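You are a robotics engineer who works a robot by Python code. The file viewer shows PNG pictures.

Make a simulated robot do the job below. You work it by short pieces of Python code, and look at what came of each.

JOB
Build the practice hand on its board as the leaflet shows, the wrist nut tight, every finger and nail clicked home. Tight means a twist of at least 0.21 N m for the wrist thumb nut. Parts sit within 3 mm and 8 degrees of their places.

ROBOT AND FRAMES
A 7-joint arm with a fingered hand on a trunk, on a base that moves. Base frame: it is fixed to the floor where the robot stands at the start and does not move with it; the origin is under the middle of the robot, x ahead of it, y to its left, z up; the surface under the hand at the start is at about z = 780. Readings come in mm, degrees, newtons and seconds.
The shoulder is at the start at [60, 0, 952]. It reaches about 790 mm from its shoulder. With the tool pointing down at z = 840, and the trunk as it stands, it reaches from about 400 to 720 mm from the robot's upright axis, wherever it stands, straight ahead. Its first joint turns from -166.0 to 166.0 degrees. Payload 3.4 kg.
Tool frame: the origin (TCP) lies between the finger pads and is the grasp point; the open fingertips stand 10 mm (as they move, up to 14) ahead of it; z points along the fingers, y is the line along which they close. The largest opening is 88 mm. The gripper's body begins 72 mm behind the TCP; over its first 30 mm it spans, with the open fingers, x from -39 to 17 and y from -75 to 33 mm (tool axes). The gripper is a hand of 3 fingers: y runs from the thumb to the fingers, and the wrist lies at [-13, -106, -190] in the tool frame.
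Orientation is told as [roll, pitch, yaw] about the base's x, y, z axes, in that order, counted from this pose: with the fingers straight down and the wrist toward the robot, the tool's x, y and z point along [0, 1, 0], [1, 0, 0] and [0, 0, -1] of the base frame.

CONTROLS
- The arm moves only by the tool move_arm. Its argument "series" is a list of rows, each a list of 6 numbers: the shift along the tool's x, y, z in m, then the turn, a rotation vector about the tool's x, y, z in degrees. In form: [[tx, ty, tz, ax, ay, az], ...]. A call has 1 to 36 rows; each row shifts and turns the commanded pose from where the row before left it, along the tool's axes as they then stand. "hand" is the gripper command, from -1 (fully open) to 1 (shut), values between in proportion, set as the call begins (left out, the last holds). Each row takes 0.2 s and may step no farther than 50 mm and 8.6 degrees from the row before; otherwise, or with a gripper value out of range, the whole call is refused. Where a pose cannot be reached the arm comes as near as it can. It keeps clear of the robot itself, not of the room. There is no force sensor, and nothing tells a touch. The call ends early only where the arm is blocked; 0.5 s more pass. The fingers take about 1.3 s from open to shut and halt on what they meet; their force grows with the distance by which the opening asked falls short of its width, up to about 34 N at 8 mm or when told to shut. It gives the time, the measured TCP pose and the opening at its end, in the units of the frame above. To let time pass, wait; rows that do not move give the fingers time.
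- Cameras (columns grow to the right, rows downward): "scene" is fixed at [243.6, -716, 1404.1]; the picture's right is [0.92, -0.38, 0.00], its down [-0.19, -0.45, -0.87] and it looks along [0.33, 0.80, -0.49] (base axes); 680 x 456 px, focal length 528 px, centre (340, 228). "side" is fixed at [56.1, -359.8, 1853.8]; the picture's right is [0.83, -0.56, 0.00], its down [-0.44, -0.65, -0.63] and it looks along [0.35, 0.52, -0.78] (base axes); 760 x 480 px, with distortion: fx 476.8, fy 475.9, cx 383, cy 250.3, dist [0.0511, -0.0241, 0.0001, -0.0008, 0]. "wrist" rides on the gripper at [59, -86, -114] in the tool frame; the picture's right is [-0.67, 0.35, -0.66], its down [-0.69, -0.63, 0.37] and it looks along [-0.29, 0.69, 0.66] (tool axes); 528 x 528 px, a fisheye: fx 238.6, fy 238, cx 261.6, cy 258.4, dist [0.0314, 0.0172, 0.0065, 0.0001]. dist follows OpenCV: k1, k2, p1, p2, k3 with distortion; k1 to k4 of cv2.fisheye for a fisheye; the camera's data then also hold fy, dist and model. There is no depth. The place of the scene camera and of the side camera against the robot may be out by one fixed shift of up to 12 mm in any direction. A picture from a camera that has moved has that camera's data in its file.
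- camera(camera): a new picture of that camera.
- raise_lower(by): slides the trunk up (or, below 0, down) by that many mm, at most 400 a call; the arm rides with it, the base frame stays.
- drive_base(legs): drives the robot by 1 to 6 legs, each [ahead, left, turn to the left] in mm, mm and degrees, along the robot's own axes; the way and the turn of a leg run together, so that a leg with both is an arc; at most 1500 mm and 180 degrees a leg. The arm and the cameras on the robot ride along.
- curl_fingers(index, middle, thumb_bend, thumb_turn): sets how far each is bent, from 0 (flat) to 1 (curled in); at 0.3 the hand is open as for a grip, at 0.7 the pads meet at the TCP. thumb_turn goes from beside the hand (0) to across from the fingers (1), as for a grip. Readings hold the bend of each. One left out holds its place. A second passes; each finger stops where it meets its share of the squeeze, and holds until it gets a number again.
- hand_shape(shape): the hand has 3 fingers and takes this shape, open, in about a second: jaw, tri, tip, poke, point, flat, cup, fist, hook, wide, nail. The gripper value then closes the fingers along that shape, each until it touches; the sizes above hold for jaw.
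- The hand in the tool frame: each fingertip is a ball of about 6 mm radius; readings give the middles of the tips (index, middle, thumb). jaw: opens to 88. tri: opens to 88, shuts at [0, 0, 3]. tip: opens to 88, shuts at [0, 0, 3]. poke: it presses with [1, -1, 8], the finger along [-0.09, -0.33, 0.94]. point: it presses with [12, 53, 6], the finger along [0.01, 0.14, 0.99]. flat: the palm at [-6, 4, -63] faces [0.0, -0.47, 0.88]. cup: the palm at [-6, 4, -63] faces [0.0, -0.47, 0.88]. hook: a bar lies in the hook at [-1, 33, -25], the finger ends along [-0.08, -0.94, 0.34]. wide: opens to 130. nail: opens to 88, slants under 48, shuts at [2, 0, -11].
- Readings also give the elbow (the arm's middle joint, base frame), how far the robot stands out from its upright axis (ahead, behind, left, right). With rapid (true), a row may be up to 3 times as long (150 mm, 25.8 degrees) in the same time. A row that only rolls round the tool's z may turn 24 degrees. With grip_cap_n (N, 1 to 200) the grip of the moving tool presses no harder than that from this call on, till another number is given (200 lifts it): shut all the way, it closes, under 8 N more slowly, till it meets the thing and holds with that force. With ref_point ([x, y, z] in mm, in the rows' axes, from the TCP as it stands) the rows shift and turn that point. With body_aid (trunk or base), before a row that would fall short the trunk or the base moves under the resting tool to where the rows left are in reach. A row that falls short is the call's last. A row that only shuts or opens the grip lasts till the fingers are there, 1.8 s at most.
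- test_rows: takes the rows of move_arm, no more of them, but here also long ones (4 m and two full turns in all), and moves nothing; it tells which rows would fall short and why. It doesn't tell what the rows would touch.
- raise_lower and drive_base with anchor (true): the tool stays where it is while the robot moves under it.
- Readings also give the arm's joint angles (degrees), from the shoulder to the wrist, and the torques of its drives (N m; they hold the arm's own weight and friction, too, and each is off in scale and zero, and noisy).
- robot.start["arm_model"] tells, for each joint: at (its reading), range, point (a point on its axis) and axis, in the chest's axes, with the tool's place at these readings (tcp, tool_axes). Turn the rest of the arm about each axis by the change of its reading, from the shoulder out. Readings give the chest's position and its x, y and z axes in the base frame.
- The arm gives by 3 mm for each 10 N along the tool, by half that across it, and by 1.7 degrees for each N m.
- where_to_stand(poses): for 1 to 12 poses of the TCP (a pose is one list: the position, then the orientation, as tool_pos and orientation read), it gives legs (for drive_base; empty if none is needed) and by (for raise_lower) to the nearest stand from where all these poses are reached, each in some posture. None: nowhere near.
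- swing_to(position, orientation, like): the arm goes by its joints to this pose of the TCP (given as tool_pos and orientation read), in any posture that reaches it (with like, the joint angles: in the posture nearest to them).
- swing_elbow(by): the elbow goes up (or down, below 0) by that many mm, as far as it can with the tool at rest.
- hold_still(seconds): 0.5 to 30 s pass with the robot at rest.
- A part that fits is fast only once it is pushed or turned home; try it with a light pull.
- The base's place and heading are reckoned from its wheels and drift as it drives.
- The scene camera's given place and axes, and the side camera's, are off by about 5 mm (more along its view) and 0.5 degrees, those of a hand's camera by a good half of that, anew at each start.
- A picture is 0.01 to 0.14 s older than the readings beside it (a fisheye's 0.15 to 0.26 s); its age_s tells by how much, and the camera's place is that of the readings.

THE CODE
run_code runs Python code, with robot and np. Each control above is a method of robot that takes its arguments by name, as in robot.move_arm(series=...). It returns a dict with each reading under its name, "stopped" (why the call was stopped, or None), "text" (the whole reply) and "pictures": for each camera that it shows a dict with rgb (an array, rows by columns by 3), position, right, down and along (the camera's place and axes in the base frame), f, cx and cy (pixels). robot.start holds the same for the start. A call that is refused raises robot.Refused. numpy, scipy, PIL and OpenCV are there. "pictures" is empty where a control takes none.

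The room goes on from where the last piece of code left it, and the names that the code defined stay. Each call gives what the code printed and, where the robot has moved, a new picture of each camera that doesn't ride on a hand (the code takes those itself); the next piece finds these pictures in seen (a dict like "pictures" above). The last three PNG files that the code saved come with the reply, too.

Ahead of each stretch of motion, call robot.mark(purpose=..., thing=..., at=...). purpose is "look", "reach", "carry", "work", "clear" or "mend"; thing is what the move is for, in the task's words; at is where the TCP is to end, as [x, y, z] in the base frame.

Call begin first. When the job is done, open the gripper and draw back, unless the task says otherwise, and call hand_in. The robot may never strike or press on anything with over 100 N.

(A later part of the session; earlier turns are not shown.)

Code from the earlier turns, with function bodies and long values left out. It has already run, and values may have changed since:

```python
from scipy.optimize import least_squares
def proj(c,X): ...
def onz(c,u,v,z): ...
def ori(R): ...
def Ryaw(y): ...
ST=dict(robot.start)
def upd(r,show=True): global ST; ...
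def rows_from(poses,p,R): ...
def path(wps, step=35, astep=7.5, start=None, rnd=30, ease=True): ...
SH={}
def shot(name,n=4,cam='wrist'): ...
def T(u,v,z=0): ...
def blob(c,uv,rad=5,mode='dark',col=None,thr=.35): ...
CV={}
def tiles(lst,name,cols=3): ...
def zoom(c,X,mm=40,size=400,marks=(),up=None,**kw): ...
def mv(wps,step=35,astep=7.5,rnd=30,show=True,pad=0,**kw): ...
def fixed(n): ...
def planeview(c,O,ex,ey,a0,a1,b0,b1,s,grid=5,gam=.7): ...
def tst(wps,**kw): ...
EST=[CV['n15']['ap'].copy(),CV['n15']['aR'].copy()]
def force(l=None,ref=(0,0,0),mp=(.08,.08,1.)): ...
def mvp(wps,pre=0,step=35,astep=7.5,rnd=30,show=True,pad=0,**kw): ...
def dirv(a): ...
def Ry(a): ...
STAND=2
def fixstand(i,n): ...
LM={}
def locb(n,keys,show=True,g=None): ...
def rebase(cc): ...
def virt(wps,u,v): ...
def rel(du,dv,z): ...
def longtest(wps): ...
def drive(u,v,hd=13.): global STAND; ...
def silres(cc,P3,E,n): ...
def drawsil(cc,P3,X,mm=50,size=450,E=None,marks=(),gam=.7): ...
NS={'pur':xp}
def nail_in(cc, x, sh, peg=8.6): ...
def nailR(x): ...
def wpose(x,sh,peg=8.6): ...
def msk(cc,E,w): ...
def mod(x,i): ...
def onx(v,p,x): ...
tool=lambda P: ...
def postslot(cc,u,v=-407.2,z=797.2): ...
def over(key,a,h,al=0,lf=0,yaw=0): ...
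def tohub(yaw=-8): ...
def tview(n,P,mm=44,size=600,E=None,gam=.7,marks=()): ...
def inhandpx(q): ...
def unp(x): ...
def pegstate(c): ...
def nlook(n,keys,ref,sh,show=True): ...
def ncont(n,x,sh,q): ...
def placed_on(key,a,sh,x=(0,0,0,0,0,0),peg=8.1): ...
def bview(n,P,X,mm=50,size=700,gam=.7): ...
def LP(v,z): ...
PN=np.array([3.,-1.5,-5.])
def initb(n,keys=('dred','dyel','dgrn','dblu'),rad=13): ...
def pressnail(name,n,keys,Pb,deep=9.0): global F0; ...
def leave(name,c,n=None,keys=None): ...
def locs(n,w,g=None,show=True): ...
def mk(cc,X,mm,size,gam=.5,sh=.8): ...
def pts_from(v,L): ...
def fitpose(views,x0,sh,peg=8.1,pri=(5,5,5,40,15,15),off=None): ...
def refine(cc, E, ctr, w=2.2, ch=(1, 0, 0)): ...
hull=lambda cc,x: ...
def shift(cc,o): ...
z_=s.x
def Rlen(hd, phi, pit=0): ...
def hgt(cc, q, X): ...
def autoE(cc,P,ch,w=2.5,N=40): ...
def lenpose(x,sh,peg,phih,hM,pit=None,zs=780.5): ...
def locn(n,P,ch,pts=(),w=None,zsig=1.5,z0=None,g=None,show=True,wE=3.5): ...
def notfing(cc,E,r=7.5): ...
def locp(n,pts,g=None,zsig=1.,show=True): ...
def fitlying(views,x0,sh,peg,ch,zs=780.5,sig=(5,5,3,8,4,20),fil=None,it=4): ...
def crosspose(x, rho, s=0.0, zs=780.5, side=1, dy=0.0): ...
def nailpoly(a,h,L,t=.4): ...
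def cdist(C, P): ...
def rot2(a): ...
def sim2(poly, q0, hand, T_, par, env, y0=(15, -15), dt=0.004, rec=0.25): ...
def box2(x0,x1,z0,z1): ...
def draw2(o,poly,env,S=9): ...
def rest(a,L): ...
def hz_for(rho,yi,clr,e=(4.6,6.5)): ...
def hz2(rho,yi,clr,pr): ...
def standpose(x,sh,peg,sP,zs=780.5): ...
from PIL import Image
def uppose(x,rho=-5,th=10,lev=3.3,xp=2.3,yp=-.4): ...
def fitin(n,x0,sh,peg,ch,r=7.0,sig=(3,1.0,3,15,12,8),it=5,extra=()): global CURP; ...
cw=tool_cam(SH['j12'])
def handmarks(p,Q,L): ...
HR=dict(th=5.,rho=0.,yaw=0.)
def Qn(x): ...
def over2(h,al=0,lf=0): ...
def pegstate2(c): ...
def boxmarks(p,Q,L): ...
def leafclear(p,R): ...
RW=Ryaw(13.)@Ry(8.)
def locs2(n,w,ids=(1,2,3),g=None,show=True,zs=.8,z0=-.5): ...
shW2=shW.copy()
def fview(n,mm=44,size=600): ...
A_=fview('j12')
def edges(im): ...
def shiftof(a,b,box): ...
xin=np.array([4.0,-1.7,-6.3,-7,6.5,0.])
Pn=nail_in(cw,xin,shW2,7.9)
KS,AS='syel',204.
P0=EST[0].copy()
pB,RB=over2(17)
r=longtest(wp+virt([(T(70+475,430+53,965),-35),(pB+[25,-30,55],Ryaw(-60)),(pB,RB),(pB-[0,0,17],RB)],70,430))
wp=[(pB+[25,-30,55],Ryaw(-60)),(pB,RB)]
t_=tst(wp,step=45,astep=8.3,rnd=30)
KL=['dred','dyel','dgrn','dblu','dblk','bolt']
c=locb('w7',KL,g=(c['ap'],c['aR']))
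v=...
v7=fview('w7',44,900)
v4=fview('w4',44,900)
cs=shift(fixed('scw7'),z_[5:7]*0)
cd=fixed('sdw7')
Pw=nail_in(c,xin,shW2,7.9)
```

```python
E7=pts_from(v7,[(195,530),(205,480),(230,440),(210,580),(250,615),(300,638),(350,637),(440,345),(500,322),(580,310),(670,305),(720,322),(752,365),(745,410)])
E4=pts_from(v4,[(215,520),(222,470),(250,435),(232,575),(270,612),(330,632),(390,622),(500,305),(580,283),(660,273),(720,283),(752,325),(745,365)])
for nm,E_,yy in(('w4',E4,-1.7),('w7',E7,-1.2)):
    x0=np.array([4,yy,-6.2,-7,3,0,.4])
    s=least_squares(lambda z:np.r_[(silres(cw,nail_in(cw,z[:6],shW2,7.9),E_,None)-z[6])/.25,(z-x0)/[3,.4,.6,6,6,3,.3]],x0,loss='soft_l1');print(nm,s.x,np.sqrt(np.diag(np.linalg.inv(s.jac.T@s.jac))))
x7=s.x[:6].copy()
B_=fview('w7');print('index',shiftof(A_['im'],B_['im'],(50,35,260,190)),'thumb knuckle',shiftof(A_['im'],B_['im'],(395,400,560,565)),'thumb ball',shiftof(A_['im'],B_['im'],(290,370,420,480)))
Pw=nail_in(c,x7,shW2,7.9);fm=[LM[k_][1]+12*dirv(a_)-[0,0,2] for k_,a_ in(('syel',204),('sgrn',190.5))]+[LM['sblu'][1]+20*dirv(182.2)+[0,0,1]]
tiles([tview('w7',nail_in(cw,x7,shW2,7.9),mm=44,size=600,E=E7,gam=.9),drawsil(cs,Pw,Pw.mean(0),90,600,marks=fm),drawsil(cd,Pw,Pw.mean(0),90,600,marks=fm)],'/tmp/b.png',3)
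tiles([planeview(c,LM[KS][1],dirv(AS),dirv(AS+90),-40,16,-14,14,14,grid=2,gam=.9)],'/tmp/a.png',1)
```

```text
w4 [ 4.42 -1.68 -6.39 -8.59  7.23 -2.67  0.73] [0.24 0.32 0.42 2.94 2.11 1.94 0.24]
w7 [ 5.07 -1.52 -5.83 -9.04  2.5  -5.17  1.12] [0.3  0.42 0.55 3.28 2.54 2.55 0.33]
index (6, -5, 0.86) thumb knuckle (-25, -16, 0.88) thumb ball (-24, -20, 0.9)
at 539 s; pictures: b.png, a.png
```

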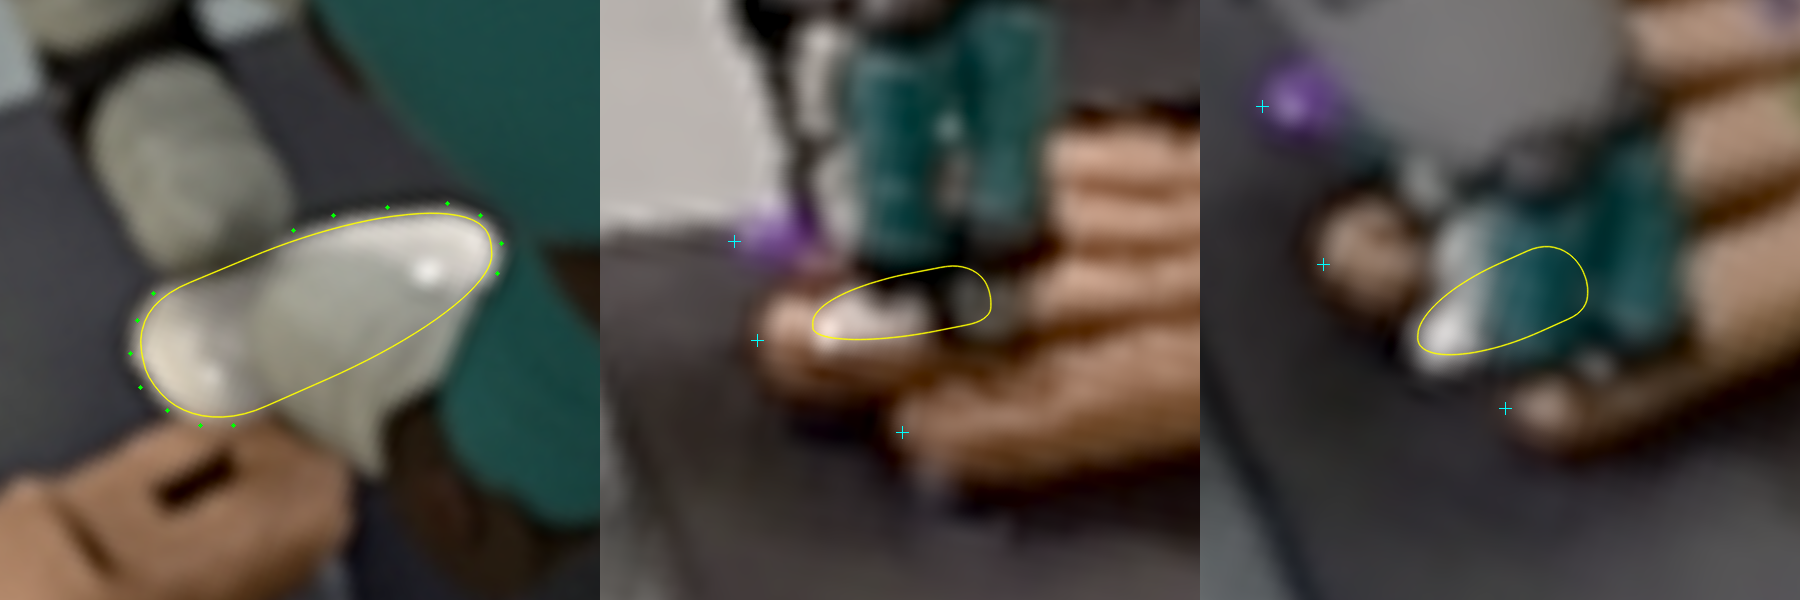

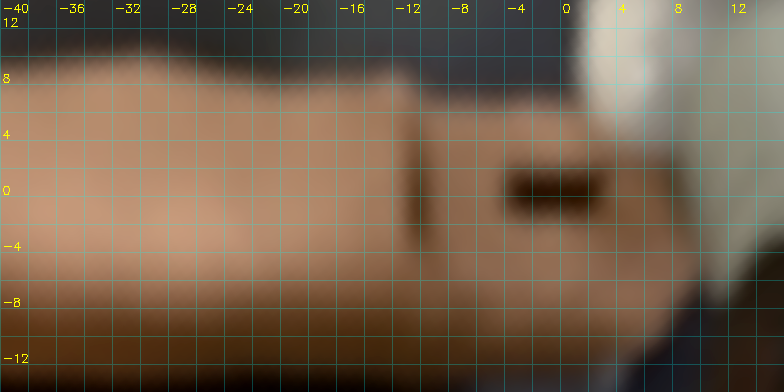

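```python
xin=np.array([4.8,-1.3,-5.9,-9,1.5,-1.]);PG=xin[:3].copy();Pn=nail_in(cw,xin,shW2,7.9);HR.update(th=1.5,rho=-2.,yaw=1.)
rebase(c);P_,R_=over2(8.0,-.25,.3);pegstate2({'ap':P_,'aR':R_})
wp=[(P_+[0,0,3],R_),(P_,R_)]
t_=tst(wp,step=6,rnd=2);assert t_['text'].startswith('every')
mv(wp,step=6,rnd=2,pad=2)
shot('w8',16);c=locb('w8',KL+['sgrn']);pegstate2(c);print(ST['fingertips'])
tiles([tview(m,Pn,mm=44,size=600,gam=.9) for m in ['w7','w8']],'/tmp/a.png',2)
```

```text
peg root al -0.25 lf 0.62 h 8.00 | tip al -0.25 lf 0.19 nail yaw,pitch(down),roll [-0.1  0.  -7. ] dF [0. 0. 0.] w 3.6
3 every row is in reach
fingertips at the last pose, as now bent (base frame): [[241.0, 635.0, 829.0], [226.0, 640.0, 866.0], [234.0, 651.0, 830.0]]
t 540.2 pos [236.7, 640.8, 819.0] ori [1.6, -2.0, -66.3] w 3.6 stop None 
  q [-26.9, 8.9, 26.7, 128.3, -33.6, 74.9, 151.5] base [-16.0, 445.2, 12.2] trunk [-426.0, 164.0]
w8 d [-0.4  -0.31 -0.83  0.02  0.04 -0.1 ] sd [0.08 0.08 0.2 ] {'dred': (0.11, -0.01), 'dyel': (-0.08, -0.01), 'dgrn': (-0.04, 0.09), 'dblu': (-0.06, 0.05), 'dblk': (0.07, -0.11), 'bolt': (-0.06, -0.01), 'sgrn': (0.2, -0.06)} 
  at [226.19 633.78 818.35] [  1.59  -1.95 -65.35] vs est [-0.05 -0.54  0.91]
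peg root al 0.01 lf 1.12 h 8.91 | tip al 0.00 lf 0.69 nail yaw,pitch(down),roll [-0.3  0.1 -7.1] dF [ 1.05 -0.66 -2.03] w 3.6
[[3.2, 6.8, -9.5], [-7.9, -1.7, -47.6], [3.7, -9.6, -11.2]]
at 540 s; pictures: scene, side, a.png
```

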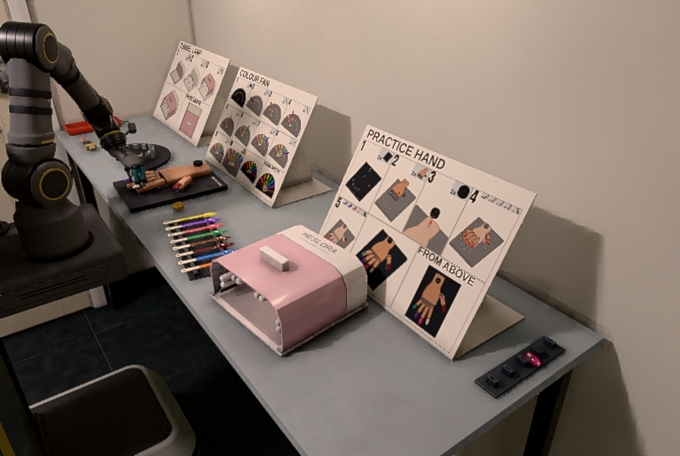

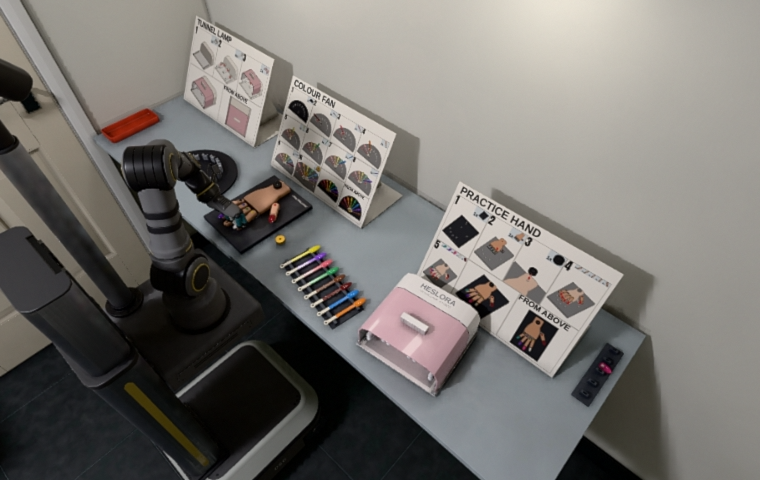

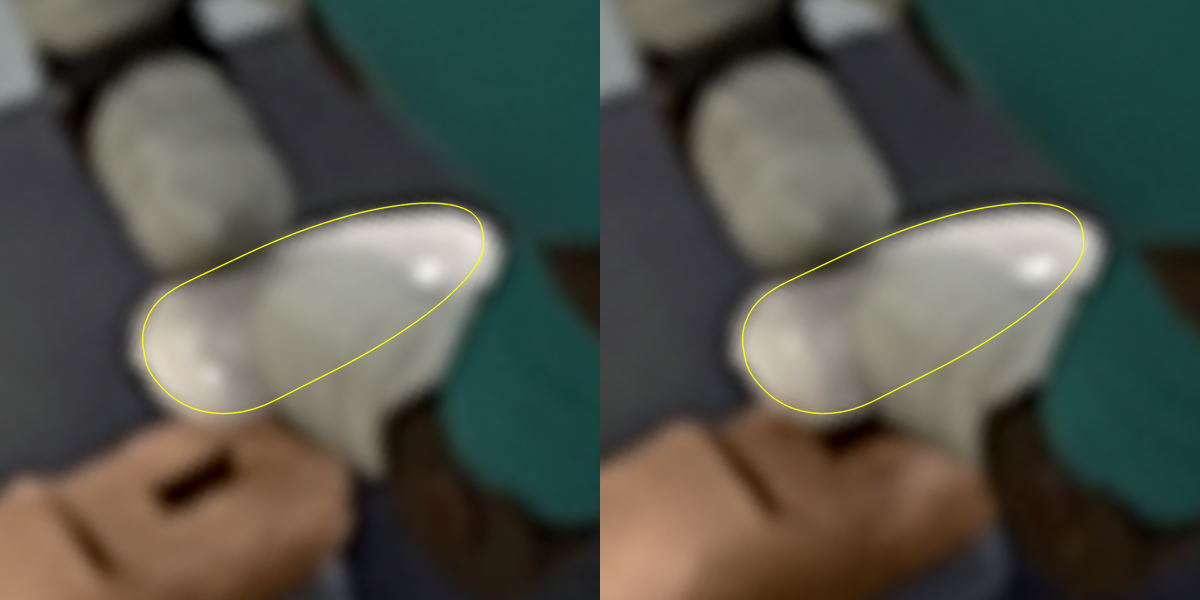

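```python
rebase(c);F0=force()[0]
p1,R1=over2(7.0,-.25,.3);p2,_=over2(4.6,-.25,.3);p3,_=over2(2.3,-.25,.3)
rows=rows_from([(p1,R1),(p2,R1),(p3,R1)],EST[0],EST[1])
r=upd(robot.move_arm(series=rows+[[0.]*6]*2));EST[0]=p3.copy();EST[1]=R1.copy()
shot('w9',16);c=locb('w9',KL+['sgrn']);pegstate2(c);print(ST['fingertips'])
tiles([tview(m,Pn,mm=44,size=600,gam=.9) for m in ['w8','w9']],'/tmp/a.png',2)
```

```text
t 541.3 pos [236.0, 640.7, 815.8] ori [1.4, -2.3, -65.6] w 4.9 stop None 
  q [-27.2, 10.0, 26.7, 128.1, -34.4, 74.8, 152.0] base [-16.0, 445.2, 12.2] trunk [-426.0, 164.0]
w9 d [ 0.36  0.04 -0.93 -0.17  0.06 -0.14] sd [0.08 0.08 0.18] {'dred': (0.07, 0.03), 'dyel': (0.05, 0.31), 'dgrn': (-0.01, 0.04), 'dblu': (-0.03, -0.05), 'dblk': (0.04, -0.12), 'bolt': (-0.16, -0.05), 'sgrn': (0.04, -0.12)} 
  at [226.12 634.23 814.36] [  1.31  -2.41 -64.81] vs est [-0.11 -0.09  2.61]
peg root al -0.12 lf 0.59 h 4.89 | tip al -0.11 lf 0.19 nail yaw,pitch(down),roll [ 0.2 -0.1 -6.6] dF [-0.73  0.72 -4.32] w 4.9
[[3.2, 6.8, -9.5], [-7.9, -1.7, -47.6], [3.7, -9.6, -11.2]]
at 541 s; pictures: scene, side, a.png
```

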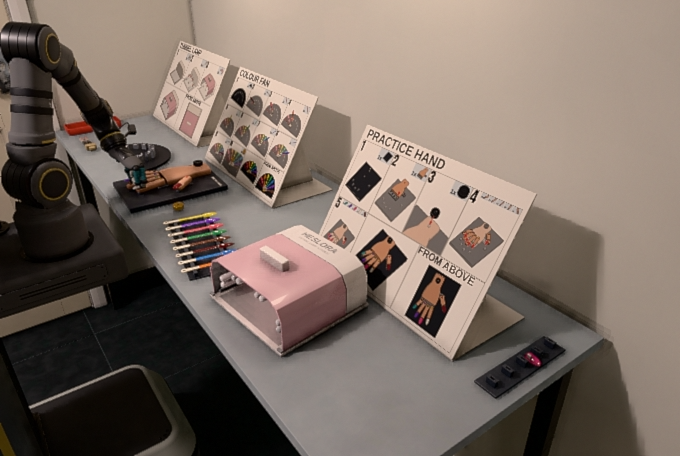

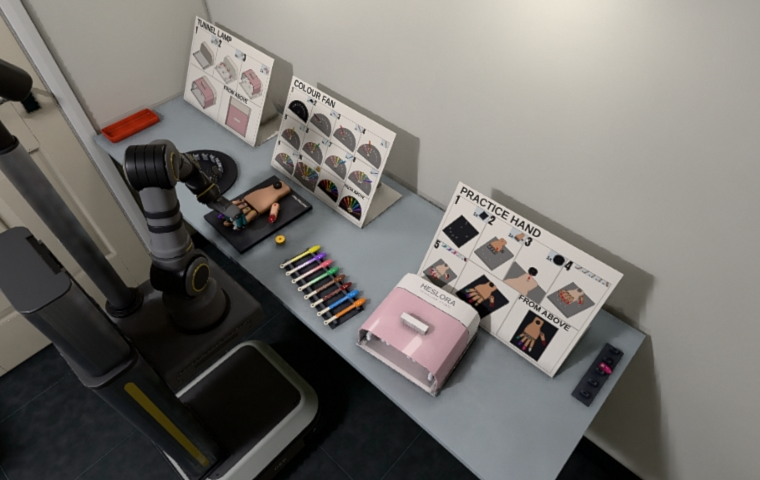

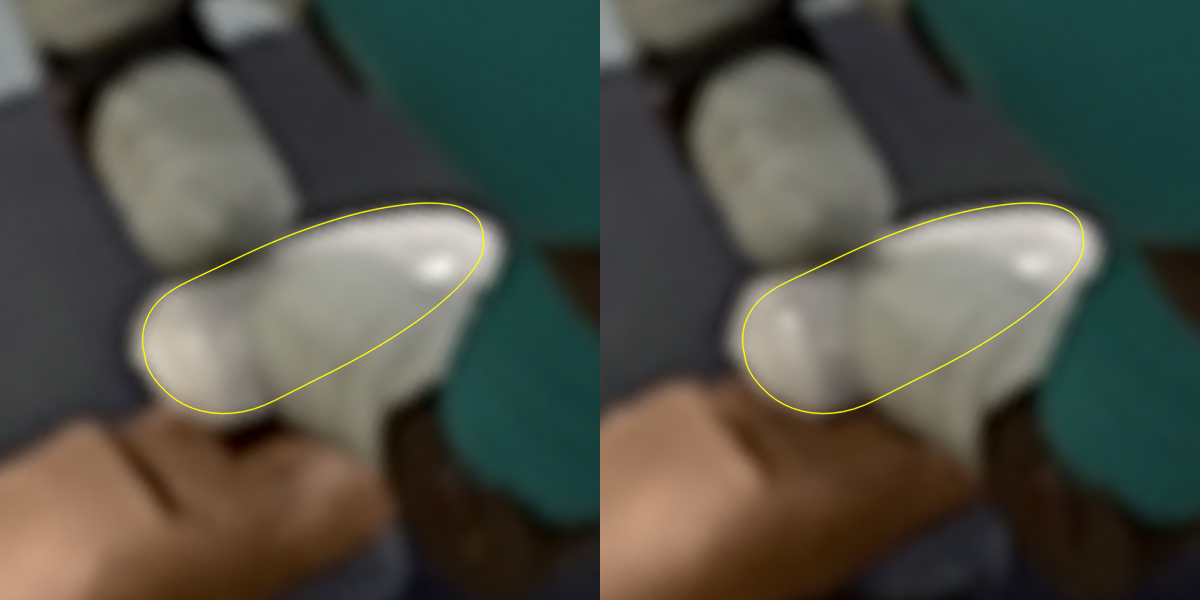

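```python
def slotpos(n,key,a):
    cc=CV[n];q=blob(cc,proj(cc,LM[key][1]),7,'dark',thr=.45);X_=onz(cc,*q,LM[key][1][2])-LM[key][1];return np.round([X_@dirv(a),X_@dirv(a+90)],2)
for key,a,ns in(('sblk',167.6,['h8']),('sblu',182.2,['k1','h8','w7']),('syel',204.,['w7','k7','k1','h8']),('sgrn',190.5,['w7','w8','w9','k7','h8'])):
    print(key,[(n,slotpos(n,key,a).tolist()) for n in ns if not(key=='sblu' and n=='w7')])
for n,key,a in(('h9','sblk',167.6),('h10','sblk',167.6),('h11','sblk',167.6),('k2','sblu',182.2),('k3','sblu',182.2),('k4','sblu',182.2),('w8','syel',204.),('w9','syel',204.)):
    cc=CV[n];B_=fview(n);print(n,'slot in tool',np.round(cc['aR'].T@(LM[key][1]-cc['ap']),2),np.round(ori(cc['aR']),1),'idx',shiftof(A_['im'],B_['im'],(50,35,260,190)),'thumb',shiftof(A_['im'],B_['im'],(395,400,560,565)),SH[n]['tips'][[0,2]].tolist())
print({k_:np.round(v_[:7],2).tolist() for k_,v_ in NS.items()})
tiles([fview(n)['im'] for n in('h9','h10','h11','k2','k3','k4','w8','w9','w3')],'/tmp/a.png',3)
```

```text
sblk [('h8', [-0.32, 0.13])]
sblu [('k1', [0.01, 0.06]), ('h8', [-1.68, 0.89])]
syel [('w7', [-0.23, 0.16]), ('k7', [3.3, 10.94]), ('k1', [2.18, 11.75]), ('h8', [2.71, 9.62])]
sgrn [('w7', [0.01, 0.1]), ('w8', [0.07, 0.13]), ('w9', [-0.02, 0.07]), ('k7', [-0.06, 0.02]), ('h8', [4.39, 9.62])]
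h9 slot in tool [2.5  0.08 2.84] [  -0.     0.  -102.1] idx (4, -5, 0.87) thumb (-15, -24, 0.92) [[2.6, 6.8, -11.5], [1.7, -10.3, -12.7]]
h10 slot in tool [ 1.64 -0.56 -2.66] [   0.4   -0.1 -102.7] idx (4, -6, 0.88) thumb (-13, -25, 0.88) [[2.6, 6.8, -11.5], [1.7, -10.3, -12.7]]
h11 slot in tool [ 1.66 -0.34 -4.06] [  -0.    -0.1 -102.7] idx (3, -6, 0.86) thumb (-14, -24, 0.91) [[2.6, 6.8, -11.5], [1.7, -10.3, -12.7]]
k2 slot in tool [ 2.5  -2.73  1.  ] [  4.7   0.  -85.5] idx (2, 0, 0.82) thumb (-3, -3, 0.91) [[2.8, 5.7, -9.8], [2.2, -11.9, -10.6]]
k3 slot in tool [ 3.25 -2.72 -4.71] [  4.6   0.  -85.5] idx (2, 2, 0.89) thumb (-4, -4, 0.89) [[2.8, 5.7, -9.8], [2.2, -11.9, -10.6]]
k4 slot in tool [ 3.33 -2.3  -4.29] [  4.5   0.2 -85.6] idx (1, 2, 0.89) thumb (-4, -4, 0.89) [[2.7, 5.7, -10.3], [2.2, -11.9, -10.6]]
w8 slot in tool [ 4.58 -2.72  2.97] [  1.6  -1.9 -65.3] idx (8, -6, 0.83) thumb (-26, -17, 0.93) [[3.2, 6.8, -9.5], [3.7, -9.6, -11.2]]
w9 slot in tool [ 4.58 -2.1  -1.05] [  1.3  -2.4 -64.8] idx (6, -10, 0.87) thumb (-27, -18, 0.92) [[3.2, 6.8, -9.5], [3.7, -9.6, -11.2]]
{'pur': [604.05, -398.57, 796.32, -1.32, 27.18, 6.29, 4.34], 'red': [640.78, -398.47, 796.24, -0.48, 30.27, 8.46, 4.88], 'tea': [678.05, -398.63, 795.65, -0.68, 23.15, 4.91, 5.36], 'pin': [715.26, -398.09, 796.05, -0.37, 29.57, 7.82, 4.79], 'whi': [751.98, -398.35, 795.77, 0.54, 27.6, 6.44, 4.85]}
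at 541 s; pictures: a.png
```

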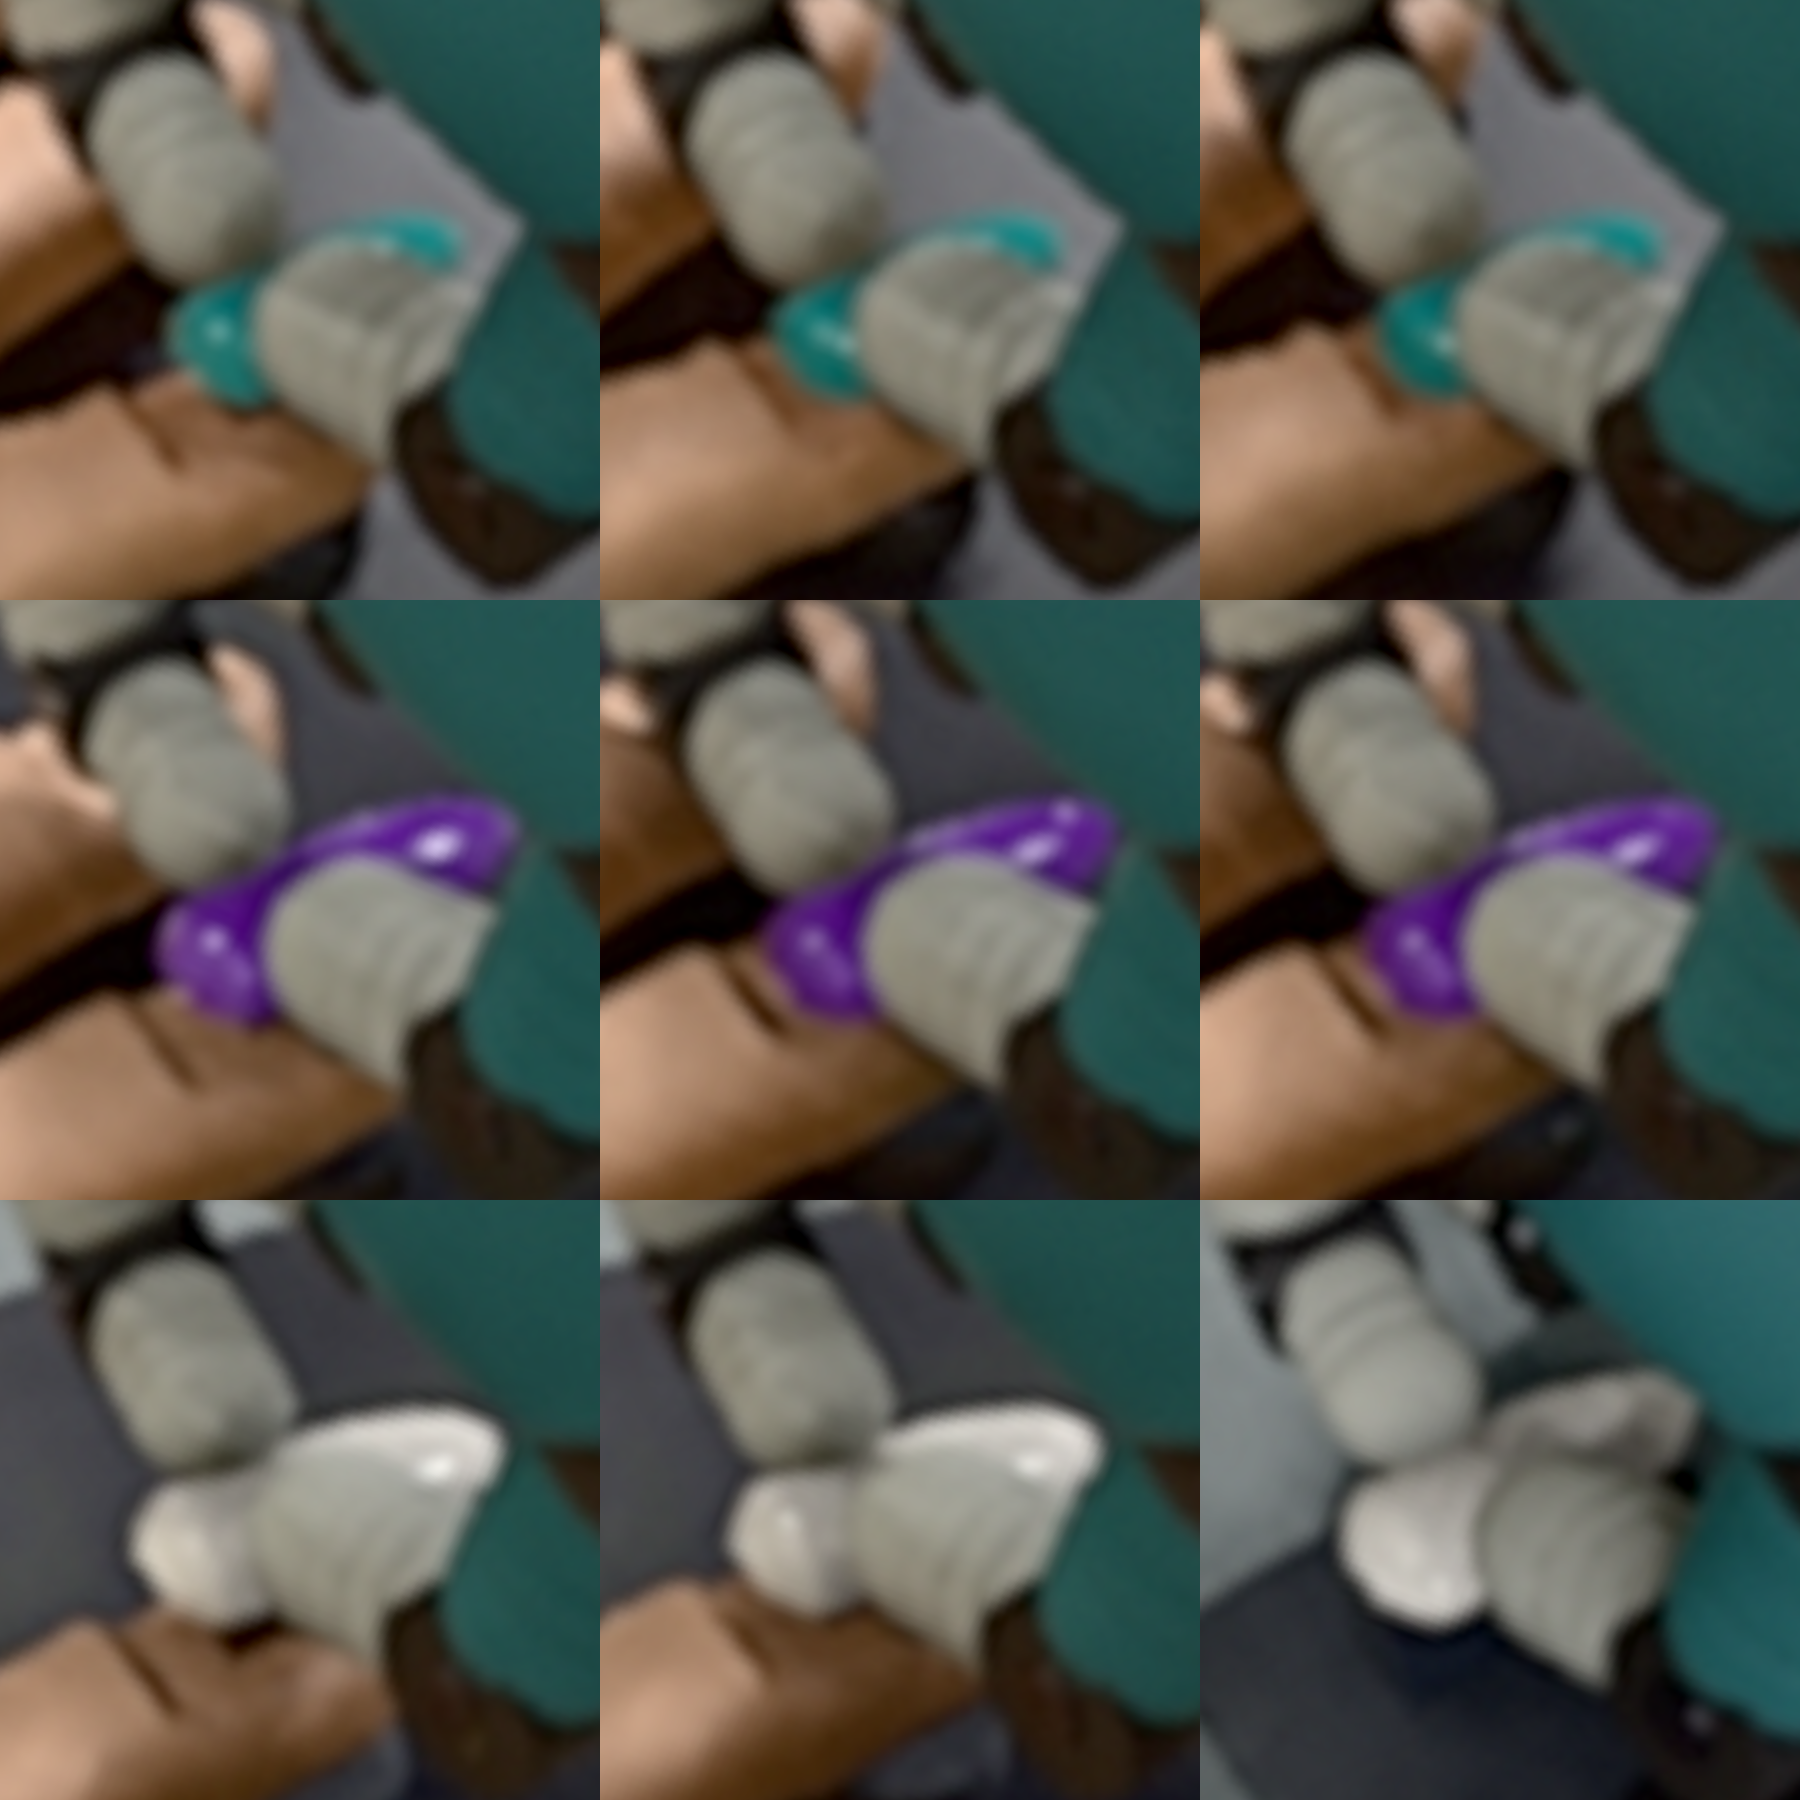

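```python
cmd=EST[0].copy();act=c['ap'].copy();R1=EST[1].copy()
robot.mark(purpose='mend',thing='white nail',at=[float(v_) for v_ in act])
xin[1]=-.3;PG=xin[:3].copy();Pn=nail_in(cw,xin,shW2,7.9)
sh_=-1.1*R1[:,1]*[1,1,0]
W=[cmd+[0,0,3.6],cmd+[0,0,3.8]+sh_,cmd+[0,0,2.4]+sh_,cmd+[0,0,.6]+sh_]
r=upd(robot.move_arm(series=rows_from([(w,R1) for w in W],cmd,R1)+[[0.]*6]*2));EST[0]=W[-1].copy()
shot('w10',16);c=locb('w10',KL+['sgrn']);pegstate2(c);print(ST['fingertips'],'slot in tool',np.round(c['aR'].T@(LM[KS][1]-c['ap']),2))
tiles([tview(m,Pn,mm=44,size=600,gam=.9) for m in ['w9','w10']],'/tmp/a.png',2)
```

```text
t 542.6 pos [236.7, 642.4, 812.2] ori [1.2, -2.3, -65.7] w 4.0 stop None 
  q [-27.4, 10.6, 26.7, 128.0, -34.5, 74.7, 152.3] base [-16.0, 445.2, 12.2] trunk [-426.0, 164.0]
w10 d [-0.95  0.15 -0.01 -0.17  0.03 -0.13] sd [0.08 0.09 0.18] {'dred': (0.05, 0.06), 'dyel': (0.08, 0.22), 'dgrn': (-0.01, 0.03), 'dblu': (-0.08, -0.01), 'dblk': (0.09, -0.16), 'bolt': (-0.17, -0.06), 'sgrn': (-0.03, -0.11)} 
  at [225.57 635.64 812.39] [  1.15  -2.44 -64.8 ] vs est [-0.21  0.33  0.05]
peg root al -0.22 lf 0.07 h 2.95 | tip al -0.20 lf -0.33 nail yaw,pitch(down),roll [ 0.2 -0.3 -6.6] dF [ 0.18 -0.12 -0.28] w 4.0
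[[3.2, 6.8, -9.5], [-7.9, -1.7, -47.6], [3.7, -9.6, -11.2]] slot in tool [ 4.52 -0.5  -2.96]
at 543 s; pictures: scene, side, a.png
```

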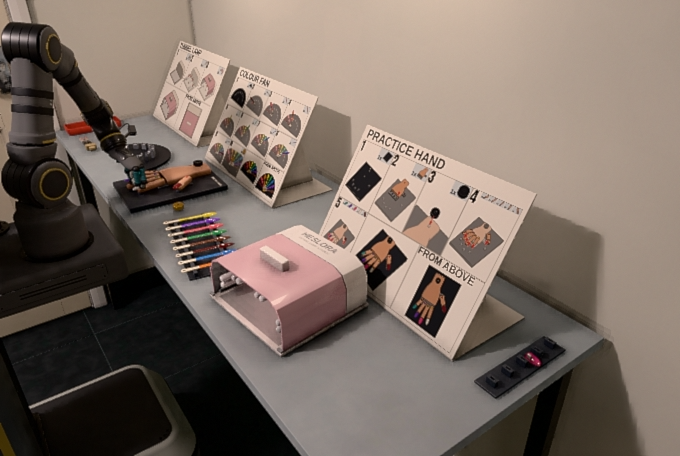

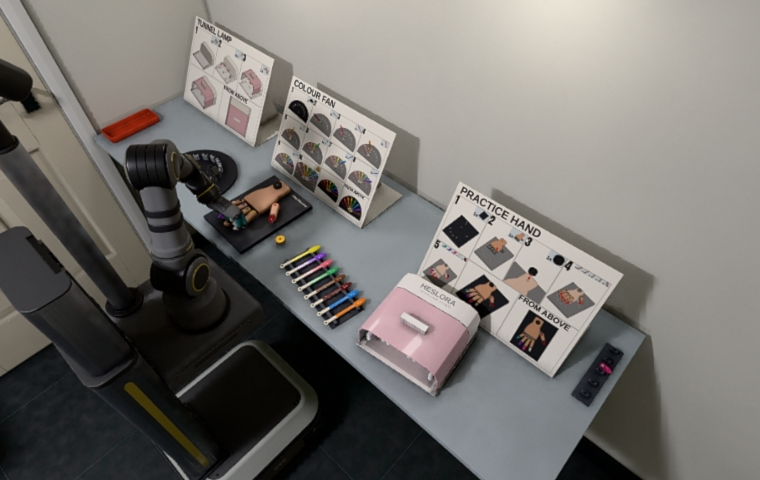

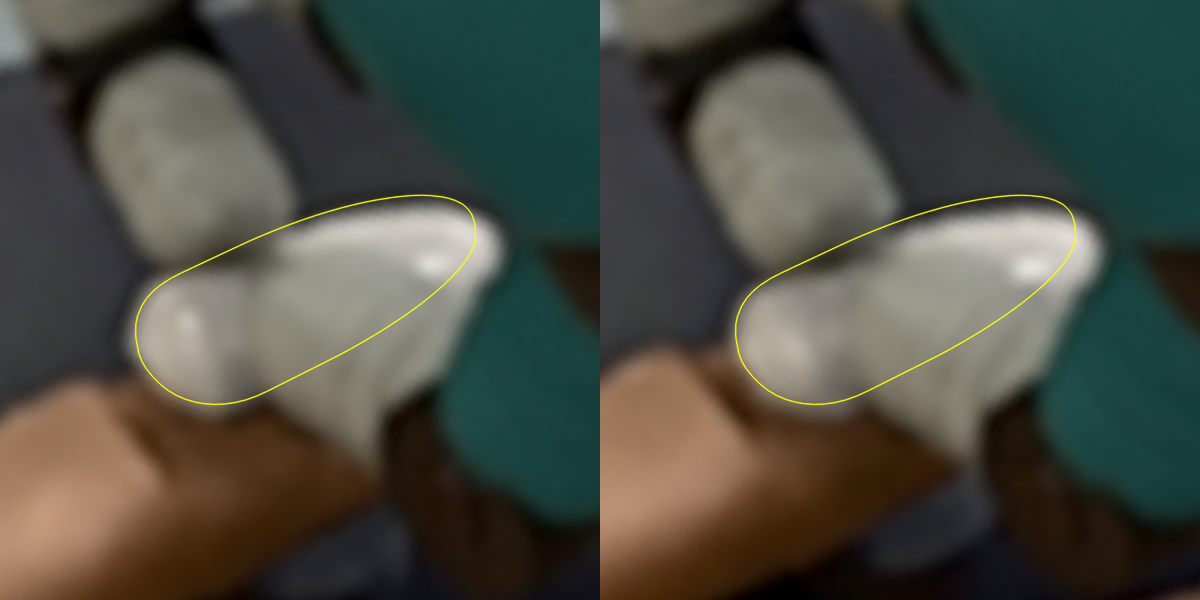

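```python
rebase(c);Rn=Ryaw(AS-270)
robot.mark(purpose='carry',thing='white nail',at=[float(v_) for v_ in EST[0]-[0,0,1.2]])
mv([(EST[0]-[0,0,1.2],EST[1])],step=2.5,pad=1)
shot('w11',8);c=locb('w11',KL+['sgrn']);d_=pegstate2(c)
tiles([tview(m,Pn,mm=44,size=600,gam=.9) for m in ['w10','w11']],'/tmp/b.png',2)
if d_[2]<3.0 and 3.<ST['width']<7:
    rebase(c);pc=LM[KS][1]+[0,0,5.0]+.3*dirv(AS)+.2*dirv(AS+90)-Rn@PN;up=pc+[0,0,5.5];print(PN,up-EST[0])
    robot.mark(purpose='clear',thing='white nail',at=[float(v_) for v_ in up])
    mvp([(EST[0]+[0,0,6],EST[1]),(up,Rn)],pre=1,step=4,rnd=1,pad=2,hand=.64,grip_cap_n=25)
    shot('w12',16);c=locb('w12',KL+['sgrn'])
    Pb=placed_on(KS,AS,shW2,(-.2,.2,0,0,0,0),peg=7.9);tiles(bview('w12',Pb,Pb.mean(0),mm=60,gam=.9),'/tmp/a.png',2)
```

```text
t 543.1 pos [235.6, 642.3, 812.3] ori [1.3, -2.3, -65.7] w 4.0 stop None 
  q [-27.4, 10.8, 26.7, 128.0, -34.6, 74.7, 152.4] base [-16.0, 445.2, 12.2] trunk [-426.0, 164.0]
w11 d [-0.72  0.22 -0.31 -0.19  0.03 -0.17] sd [0.08 0.09 0.18] {'dred': (0.03, -0.03), 'dyel': (-0.04, 0.25), 'dgrn': (-0.02, 0.13), 'dblu': (-0.02, -0.04), 'dblk': (0.05, -0.14), 'bolt': (-0.08, -0.04), 'sgrn': (0.18, -0.16)} 
  at [225.56 635.73 811.97] [  1.18  -2.44 -64.82] vs est [-0.    0.08  0.78]
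peg root al -0.25 lf -0.01 h 2.53 | tip al -0.23 lf -0.41 nail yaw,pitch(down),roll [ 0.2 -0.3 -6.6] dF [ 0.53  0.21 -0.39] w 4.0
[ 3.  -1.5 -5. ] [ 1.45 -0.51  8.95]
t 545.5 pos [237.1, 641.3, 819.4] ori [0.1, 0.4, -66.9] w 17.1 stop None 
  q [-25.6, 8.1, 26.1, 127.8, -31.4, 74.1, 148.2] base [-16.0, 445.2, 12.2] trunk [-426.0, 164.0]
w12 d [ 0.1   0.17 -0.43 -0.16 -0.13 -0.04] sd [0.07 0.08 0.2 ] {'dred': (-0.01, 0.02), 'dyel': (0.02, 0.21), 'dgrn': (-0.04, 0.04), 'dblu': (0.0, -0.05), 'dblk': (-0.0, -0.09), 'bolt': (-0.04, -0.03), 'sgrn': (0.19, -0.1)} 
  at [226.73 634.82 819.33] [  0.15   0.17 -65.85] vs est [-0.28 -0.39 -1.59]
at 546 s; pictures: scene, side, b.png, a.png
```

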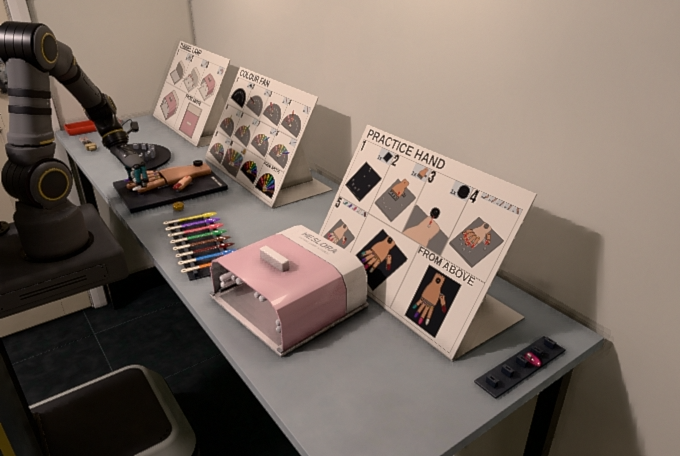

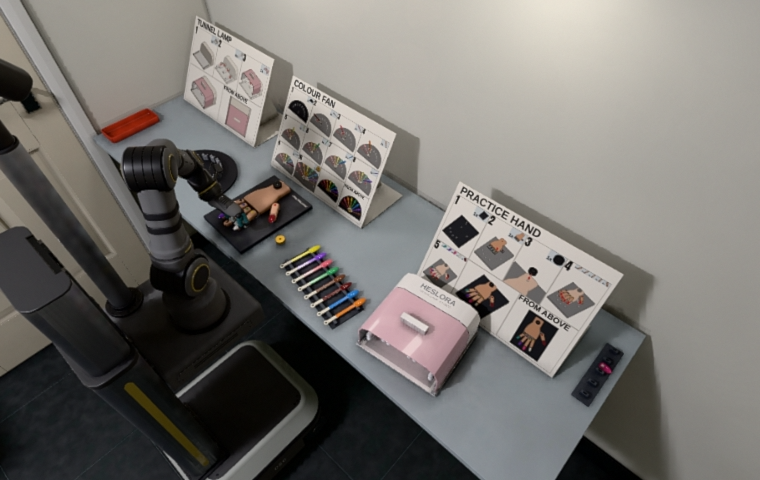

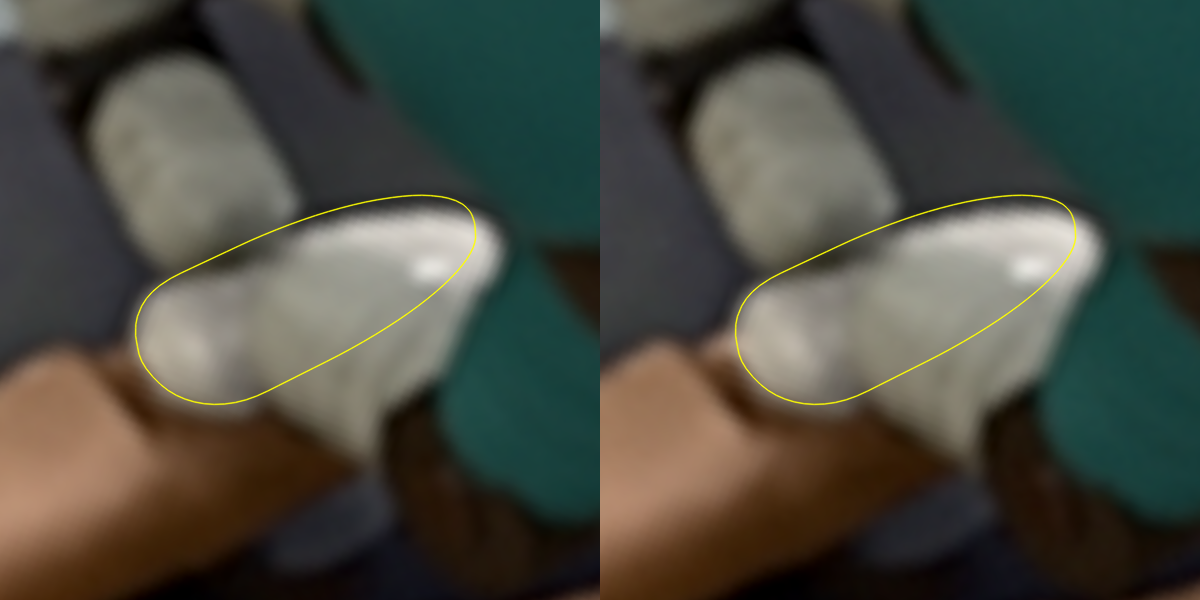

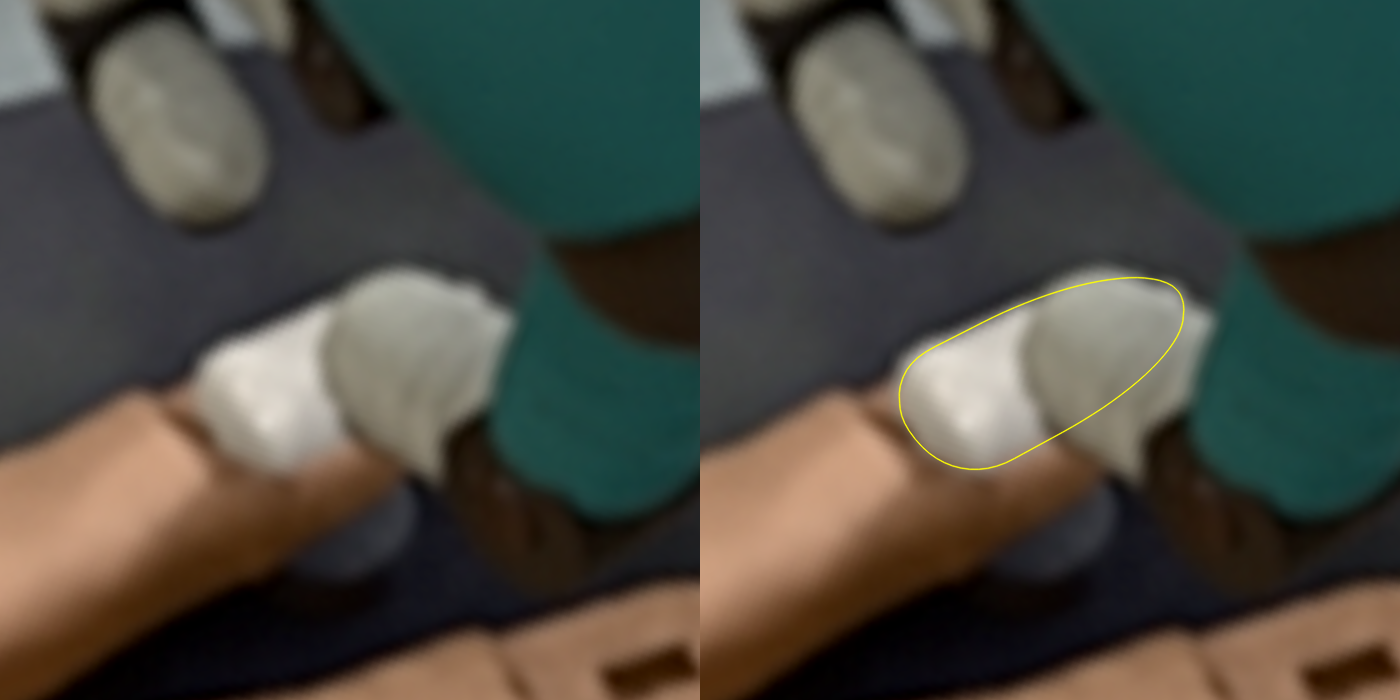

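```python
rebase(c);c=pressnail('white nail','w13',KL+['sgrn'],Pb)
print(ST['fingertips'],'tcp h',c['ap'][2]-LM[KS][1][2])
```

```text
t 547.9 pos [237.6, 641.5, 813.2] ori [0.5, 0.5, -67.2] w 0.3 stop None 
  q [-25.9, 9.4, 26.0, 127.8, -32.1, 73.3, 149.8] base [-16.1, 445.1, 12.2] trunk [-426.0, 164.0]
w13 d [-0.14  0.39 -0.19 -0.16 -0.03 -0.16] sd [0.07 0.08 0.18] {'dred': (0.05, 0.18), 'dyel': (0.1, 0.03), 'dgrn': (-0.02, 0.09), 'dblu': (-0.05, 0.01), 'dblk': (0.04, -0.15), 'bolt': (-0.16, -0.07), 'sgrn': (-0.0, -0.13)} 
  at [226.84 635.13 813.83] [  0.47   0.27 -66.36] vs est [ 0.09 -0.19  7.41]
F [  0.86  -0.37 -16.07] [  0.91  -0.48 -16.68]
ball [-0.6  3.3 10.7]
ball [ 1.9 -3.3 11.5]
[[4.2, 1.5, -12.3], [-7.0, -2.8, -47.7], [1.7, -5.1, -13.0]] tcp h -1.585915617375349
at 548 s; pictures: scene, side, a.png
```

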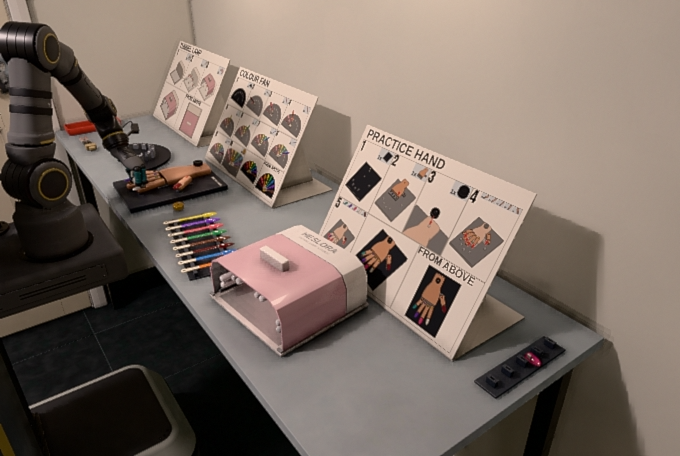

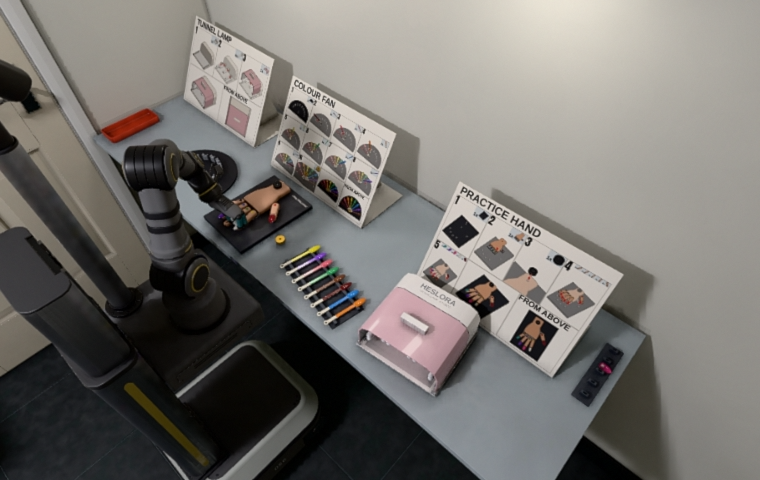

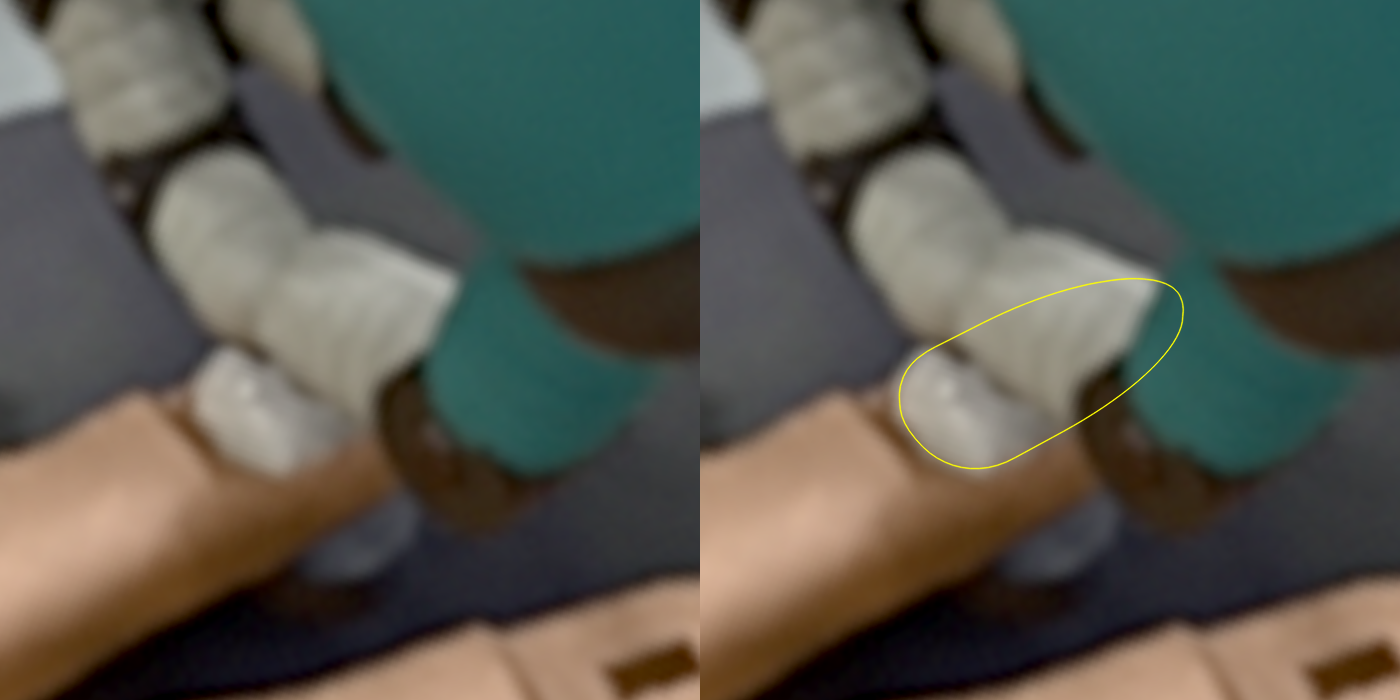

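```python
cmd=EST[0].copy();rebase(c);EST[0][2]=cmd[2]+.3;P0=EST[0].copy();Q0=EST[1].copy();P1=P0.copy();P1[2]=826
trav=rel(470,0,965)
robot.mark(purpose='clear',thing='white nail',at=[float(v_) for v_ in trav])
rows=path([(P1,Q0)],9,7.5,start=(P0,Q0),rnd=0,ease=False)+path([(P1+[0,0,32],Q0)],20,8.2,start=(P1,Q0),rnd=0)+[[0.]*6]
upd(robot.move_arm(series=rows));EST[0]=P1+[0,0,32];EST[1]=Q0
shot('w14',16);c=locb('w14',KL+['sgrn'])
Image.fromarray(zoom(c,np.array([255,670,820.]),170,1000,gam=.9)['im']).save('/tmp/b.png')
tiles(bview('w14',Pb,Pb.mean(0),mm=60,size=600,gam=.9),'/tmp/a.png',2)
```

```text
t 549.7 pos [237.1, 641.7, 859.0] ori [0.1, 0.3, -67.2] w 0.3 stop None 
  q [-25.2, 2.6, 26.0, 125.2, -28.4, 79.9, 143.0] base [-16.0, 445.2, 12.2] trunk [-426.0, 164.0]
w14 d [-0.83 -0.32 -1.12 -0.02 -0.1  -0.09] sd [0.08 0.14 0.27] {'dred': (-0.07, 0.01), 'dyel': (0.11, 0.0), 'dgrn': (0.05, -0.01), 'dblu': (-0.04, -0.04), 'dblk': (0.0, -0.03), 'bolt': (-0.03, 0.02), 'sgrn': (-0.03, 0.15)} 
  at [226.88 635.21 857.53] [  0.2    0.28 -66.29] vs est [ 0.04  0.09 -0.47]
at 550 s; pictures: scene, side, b.png, a.png
```

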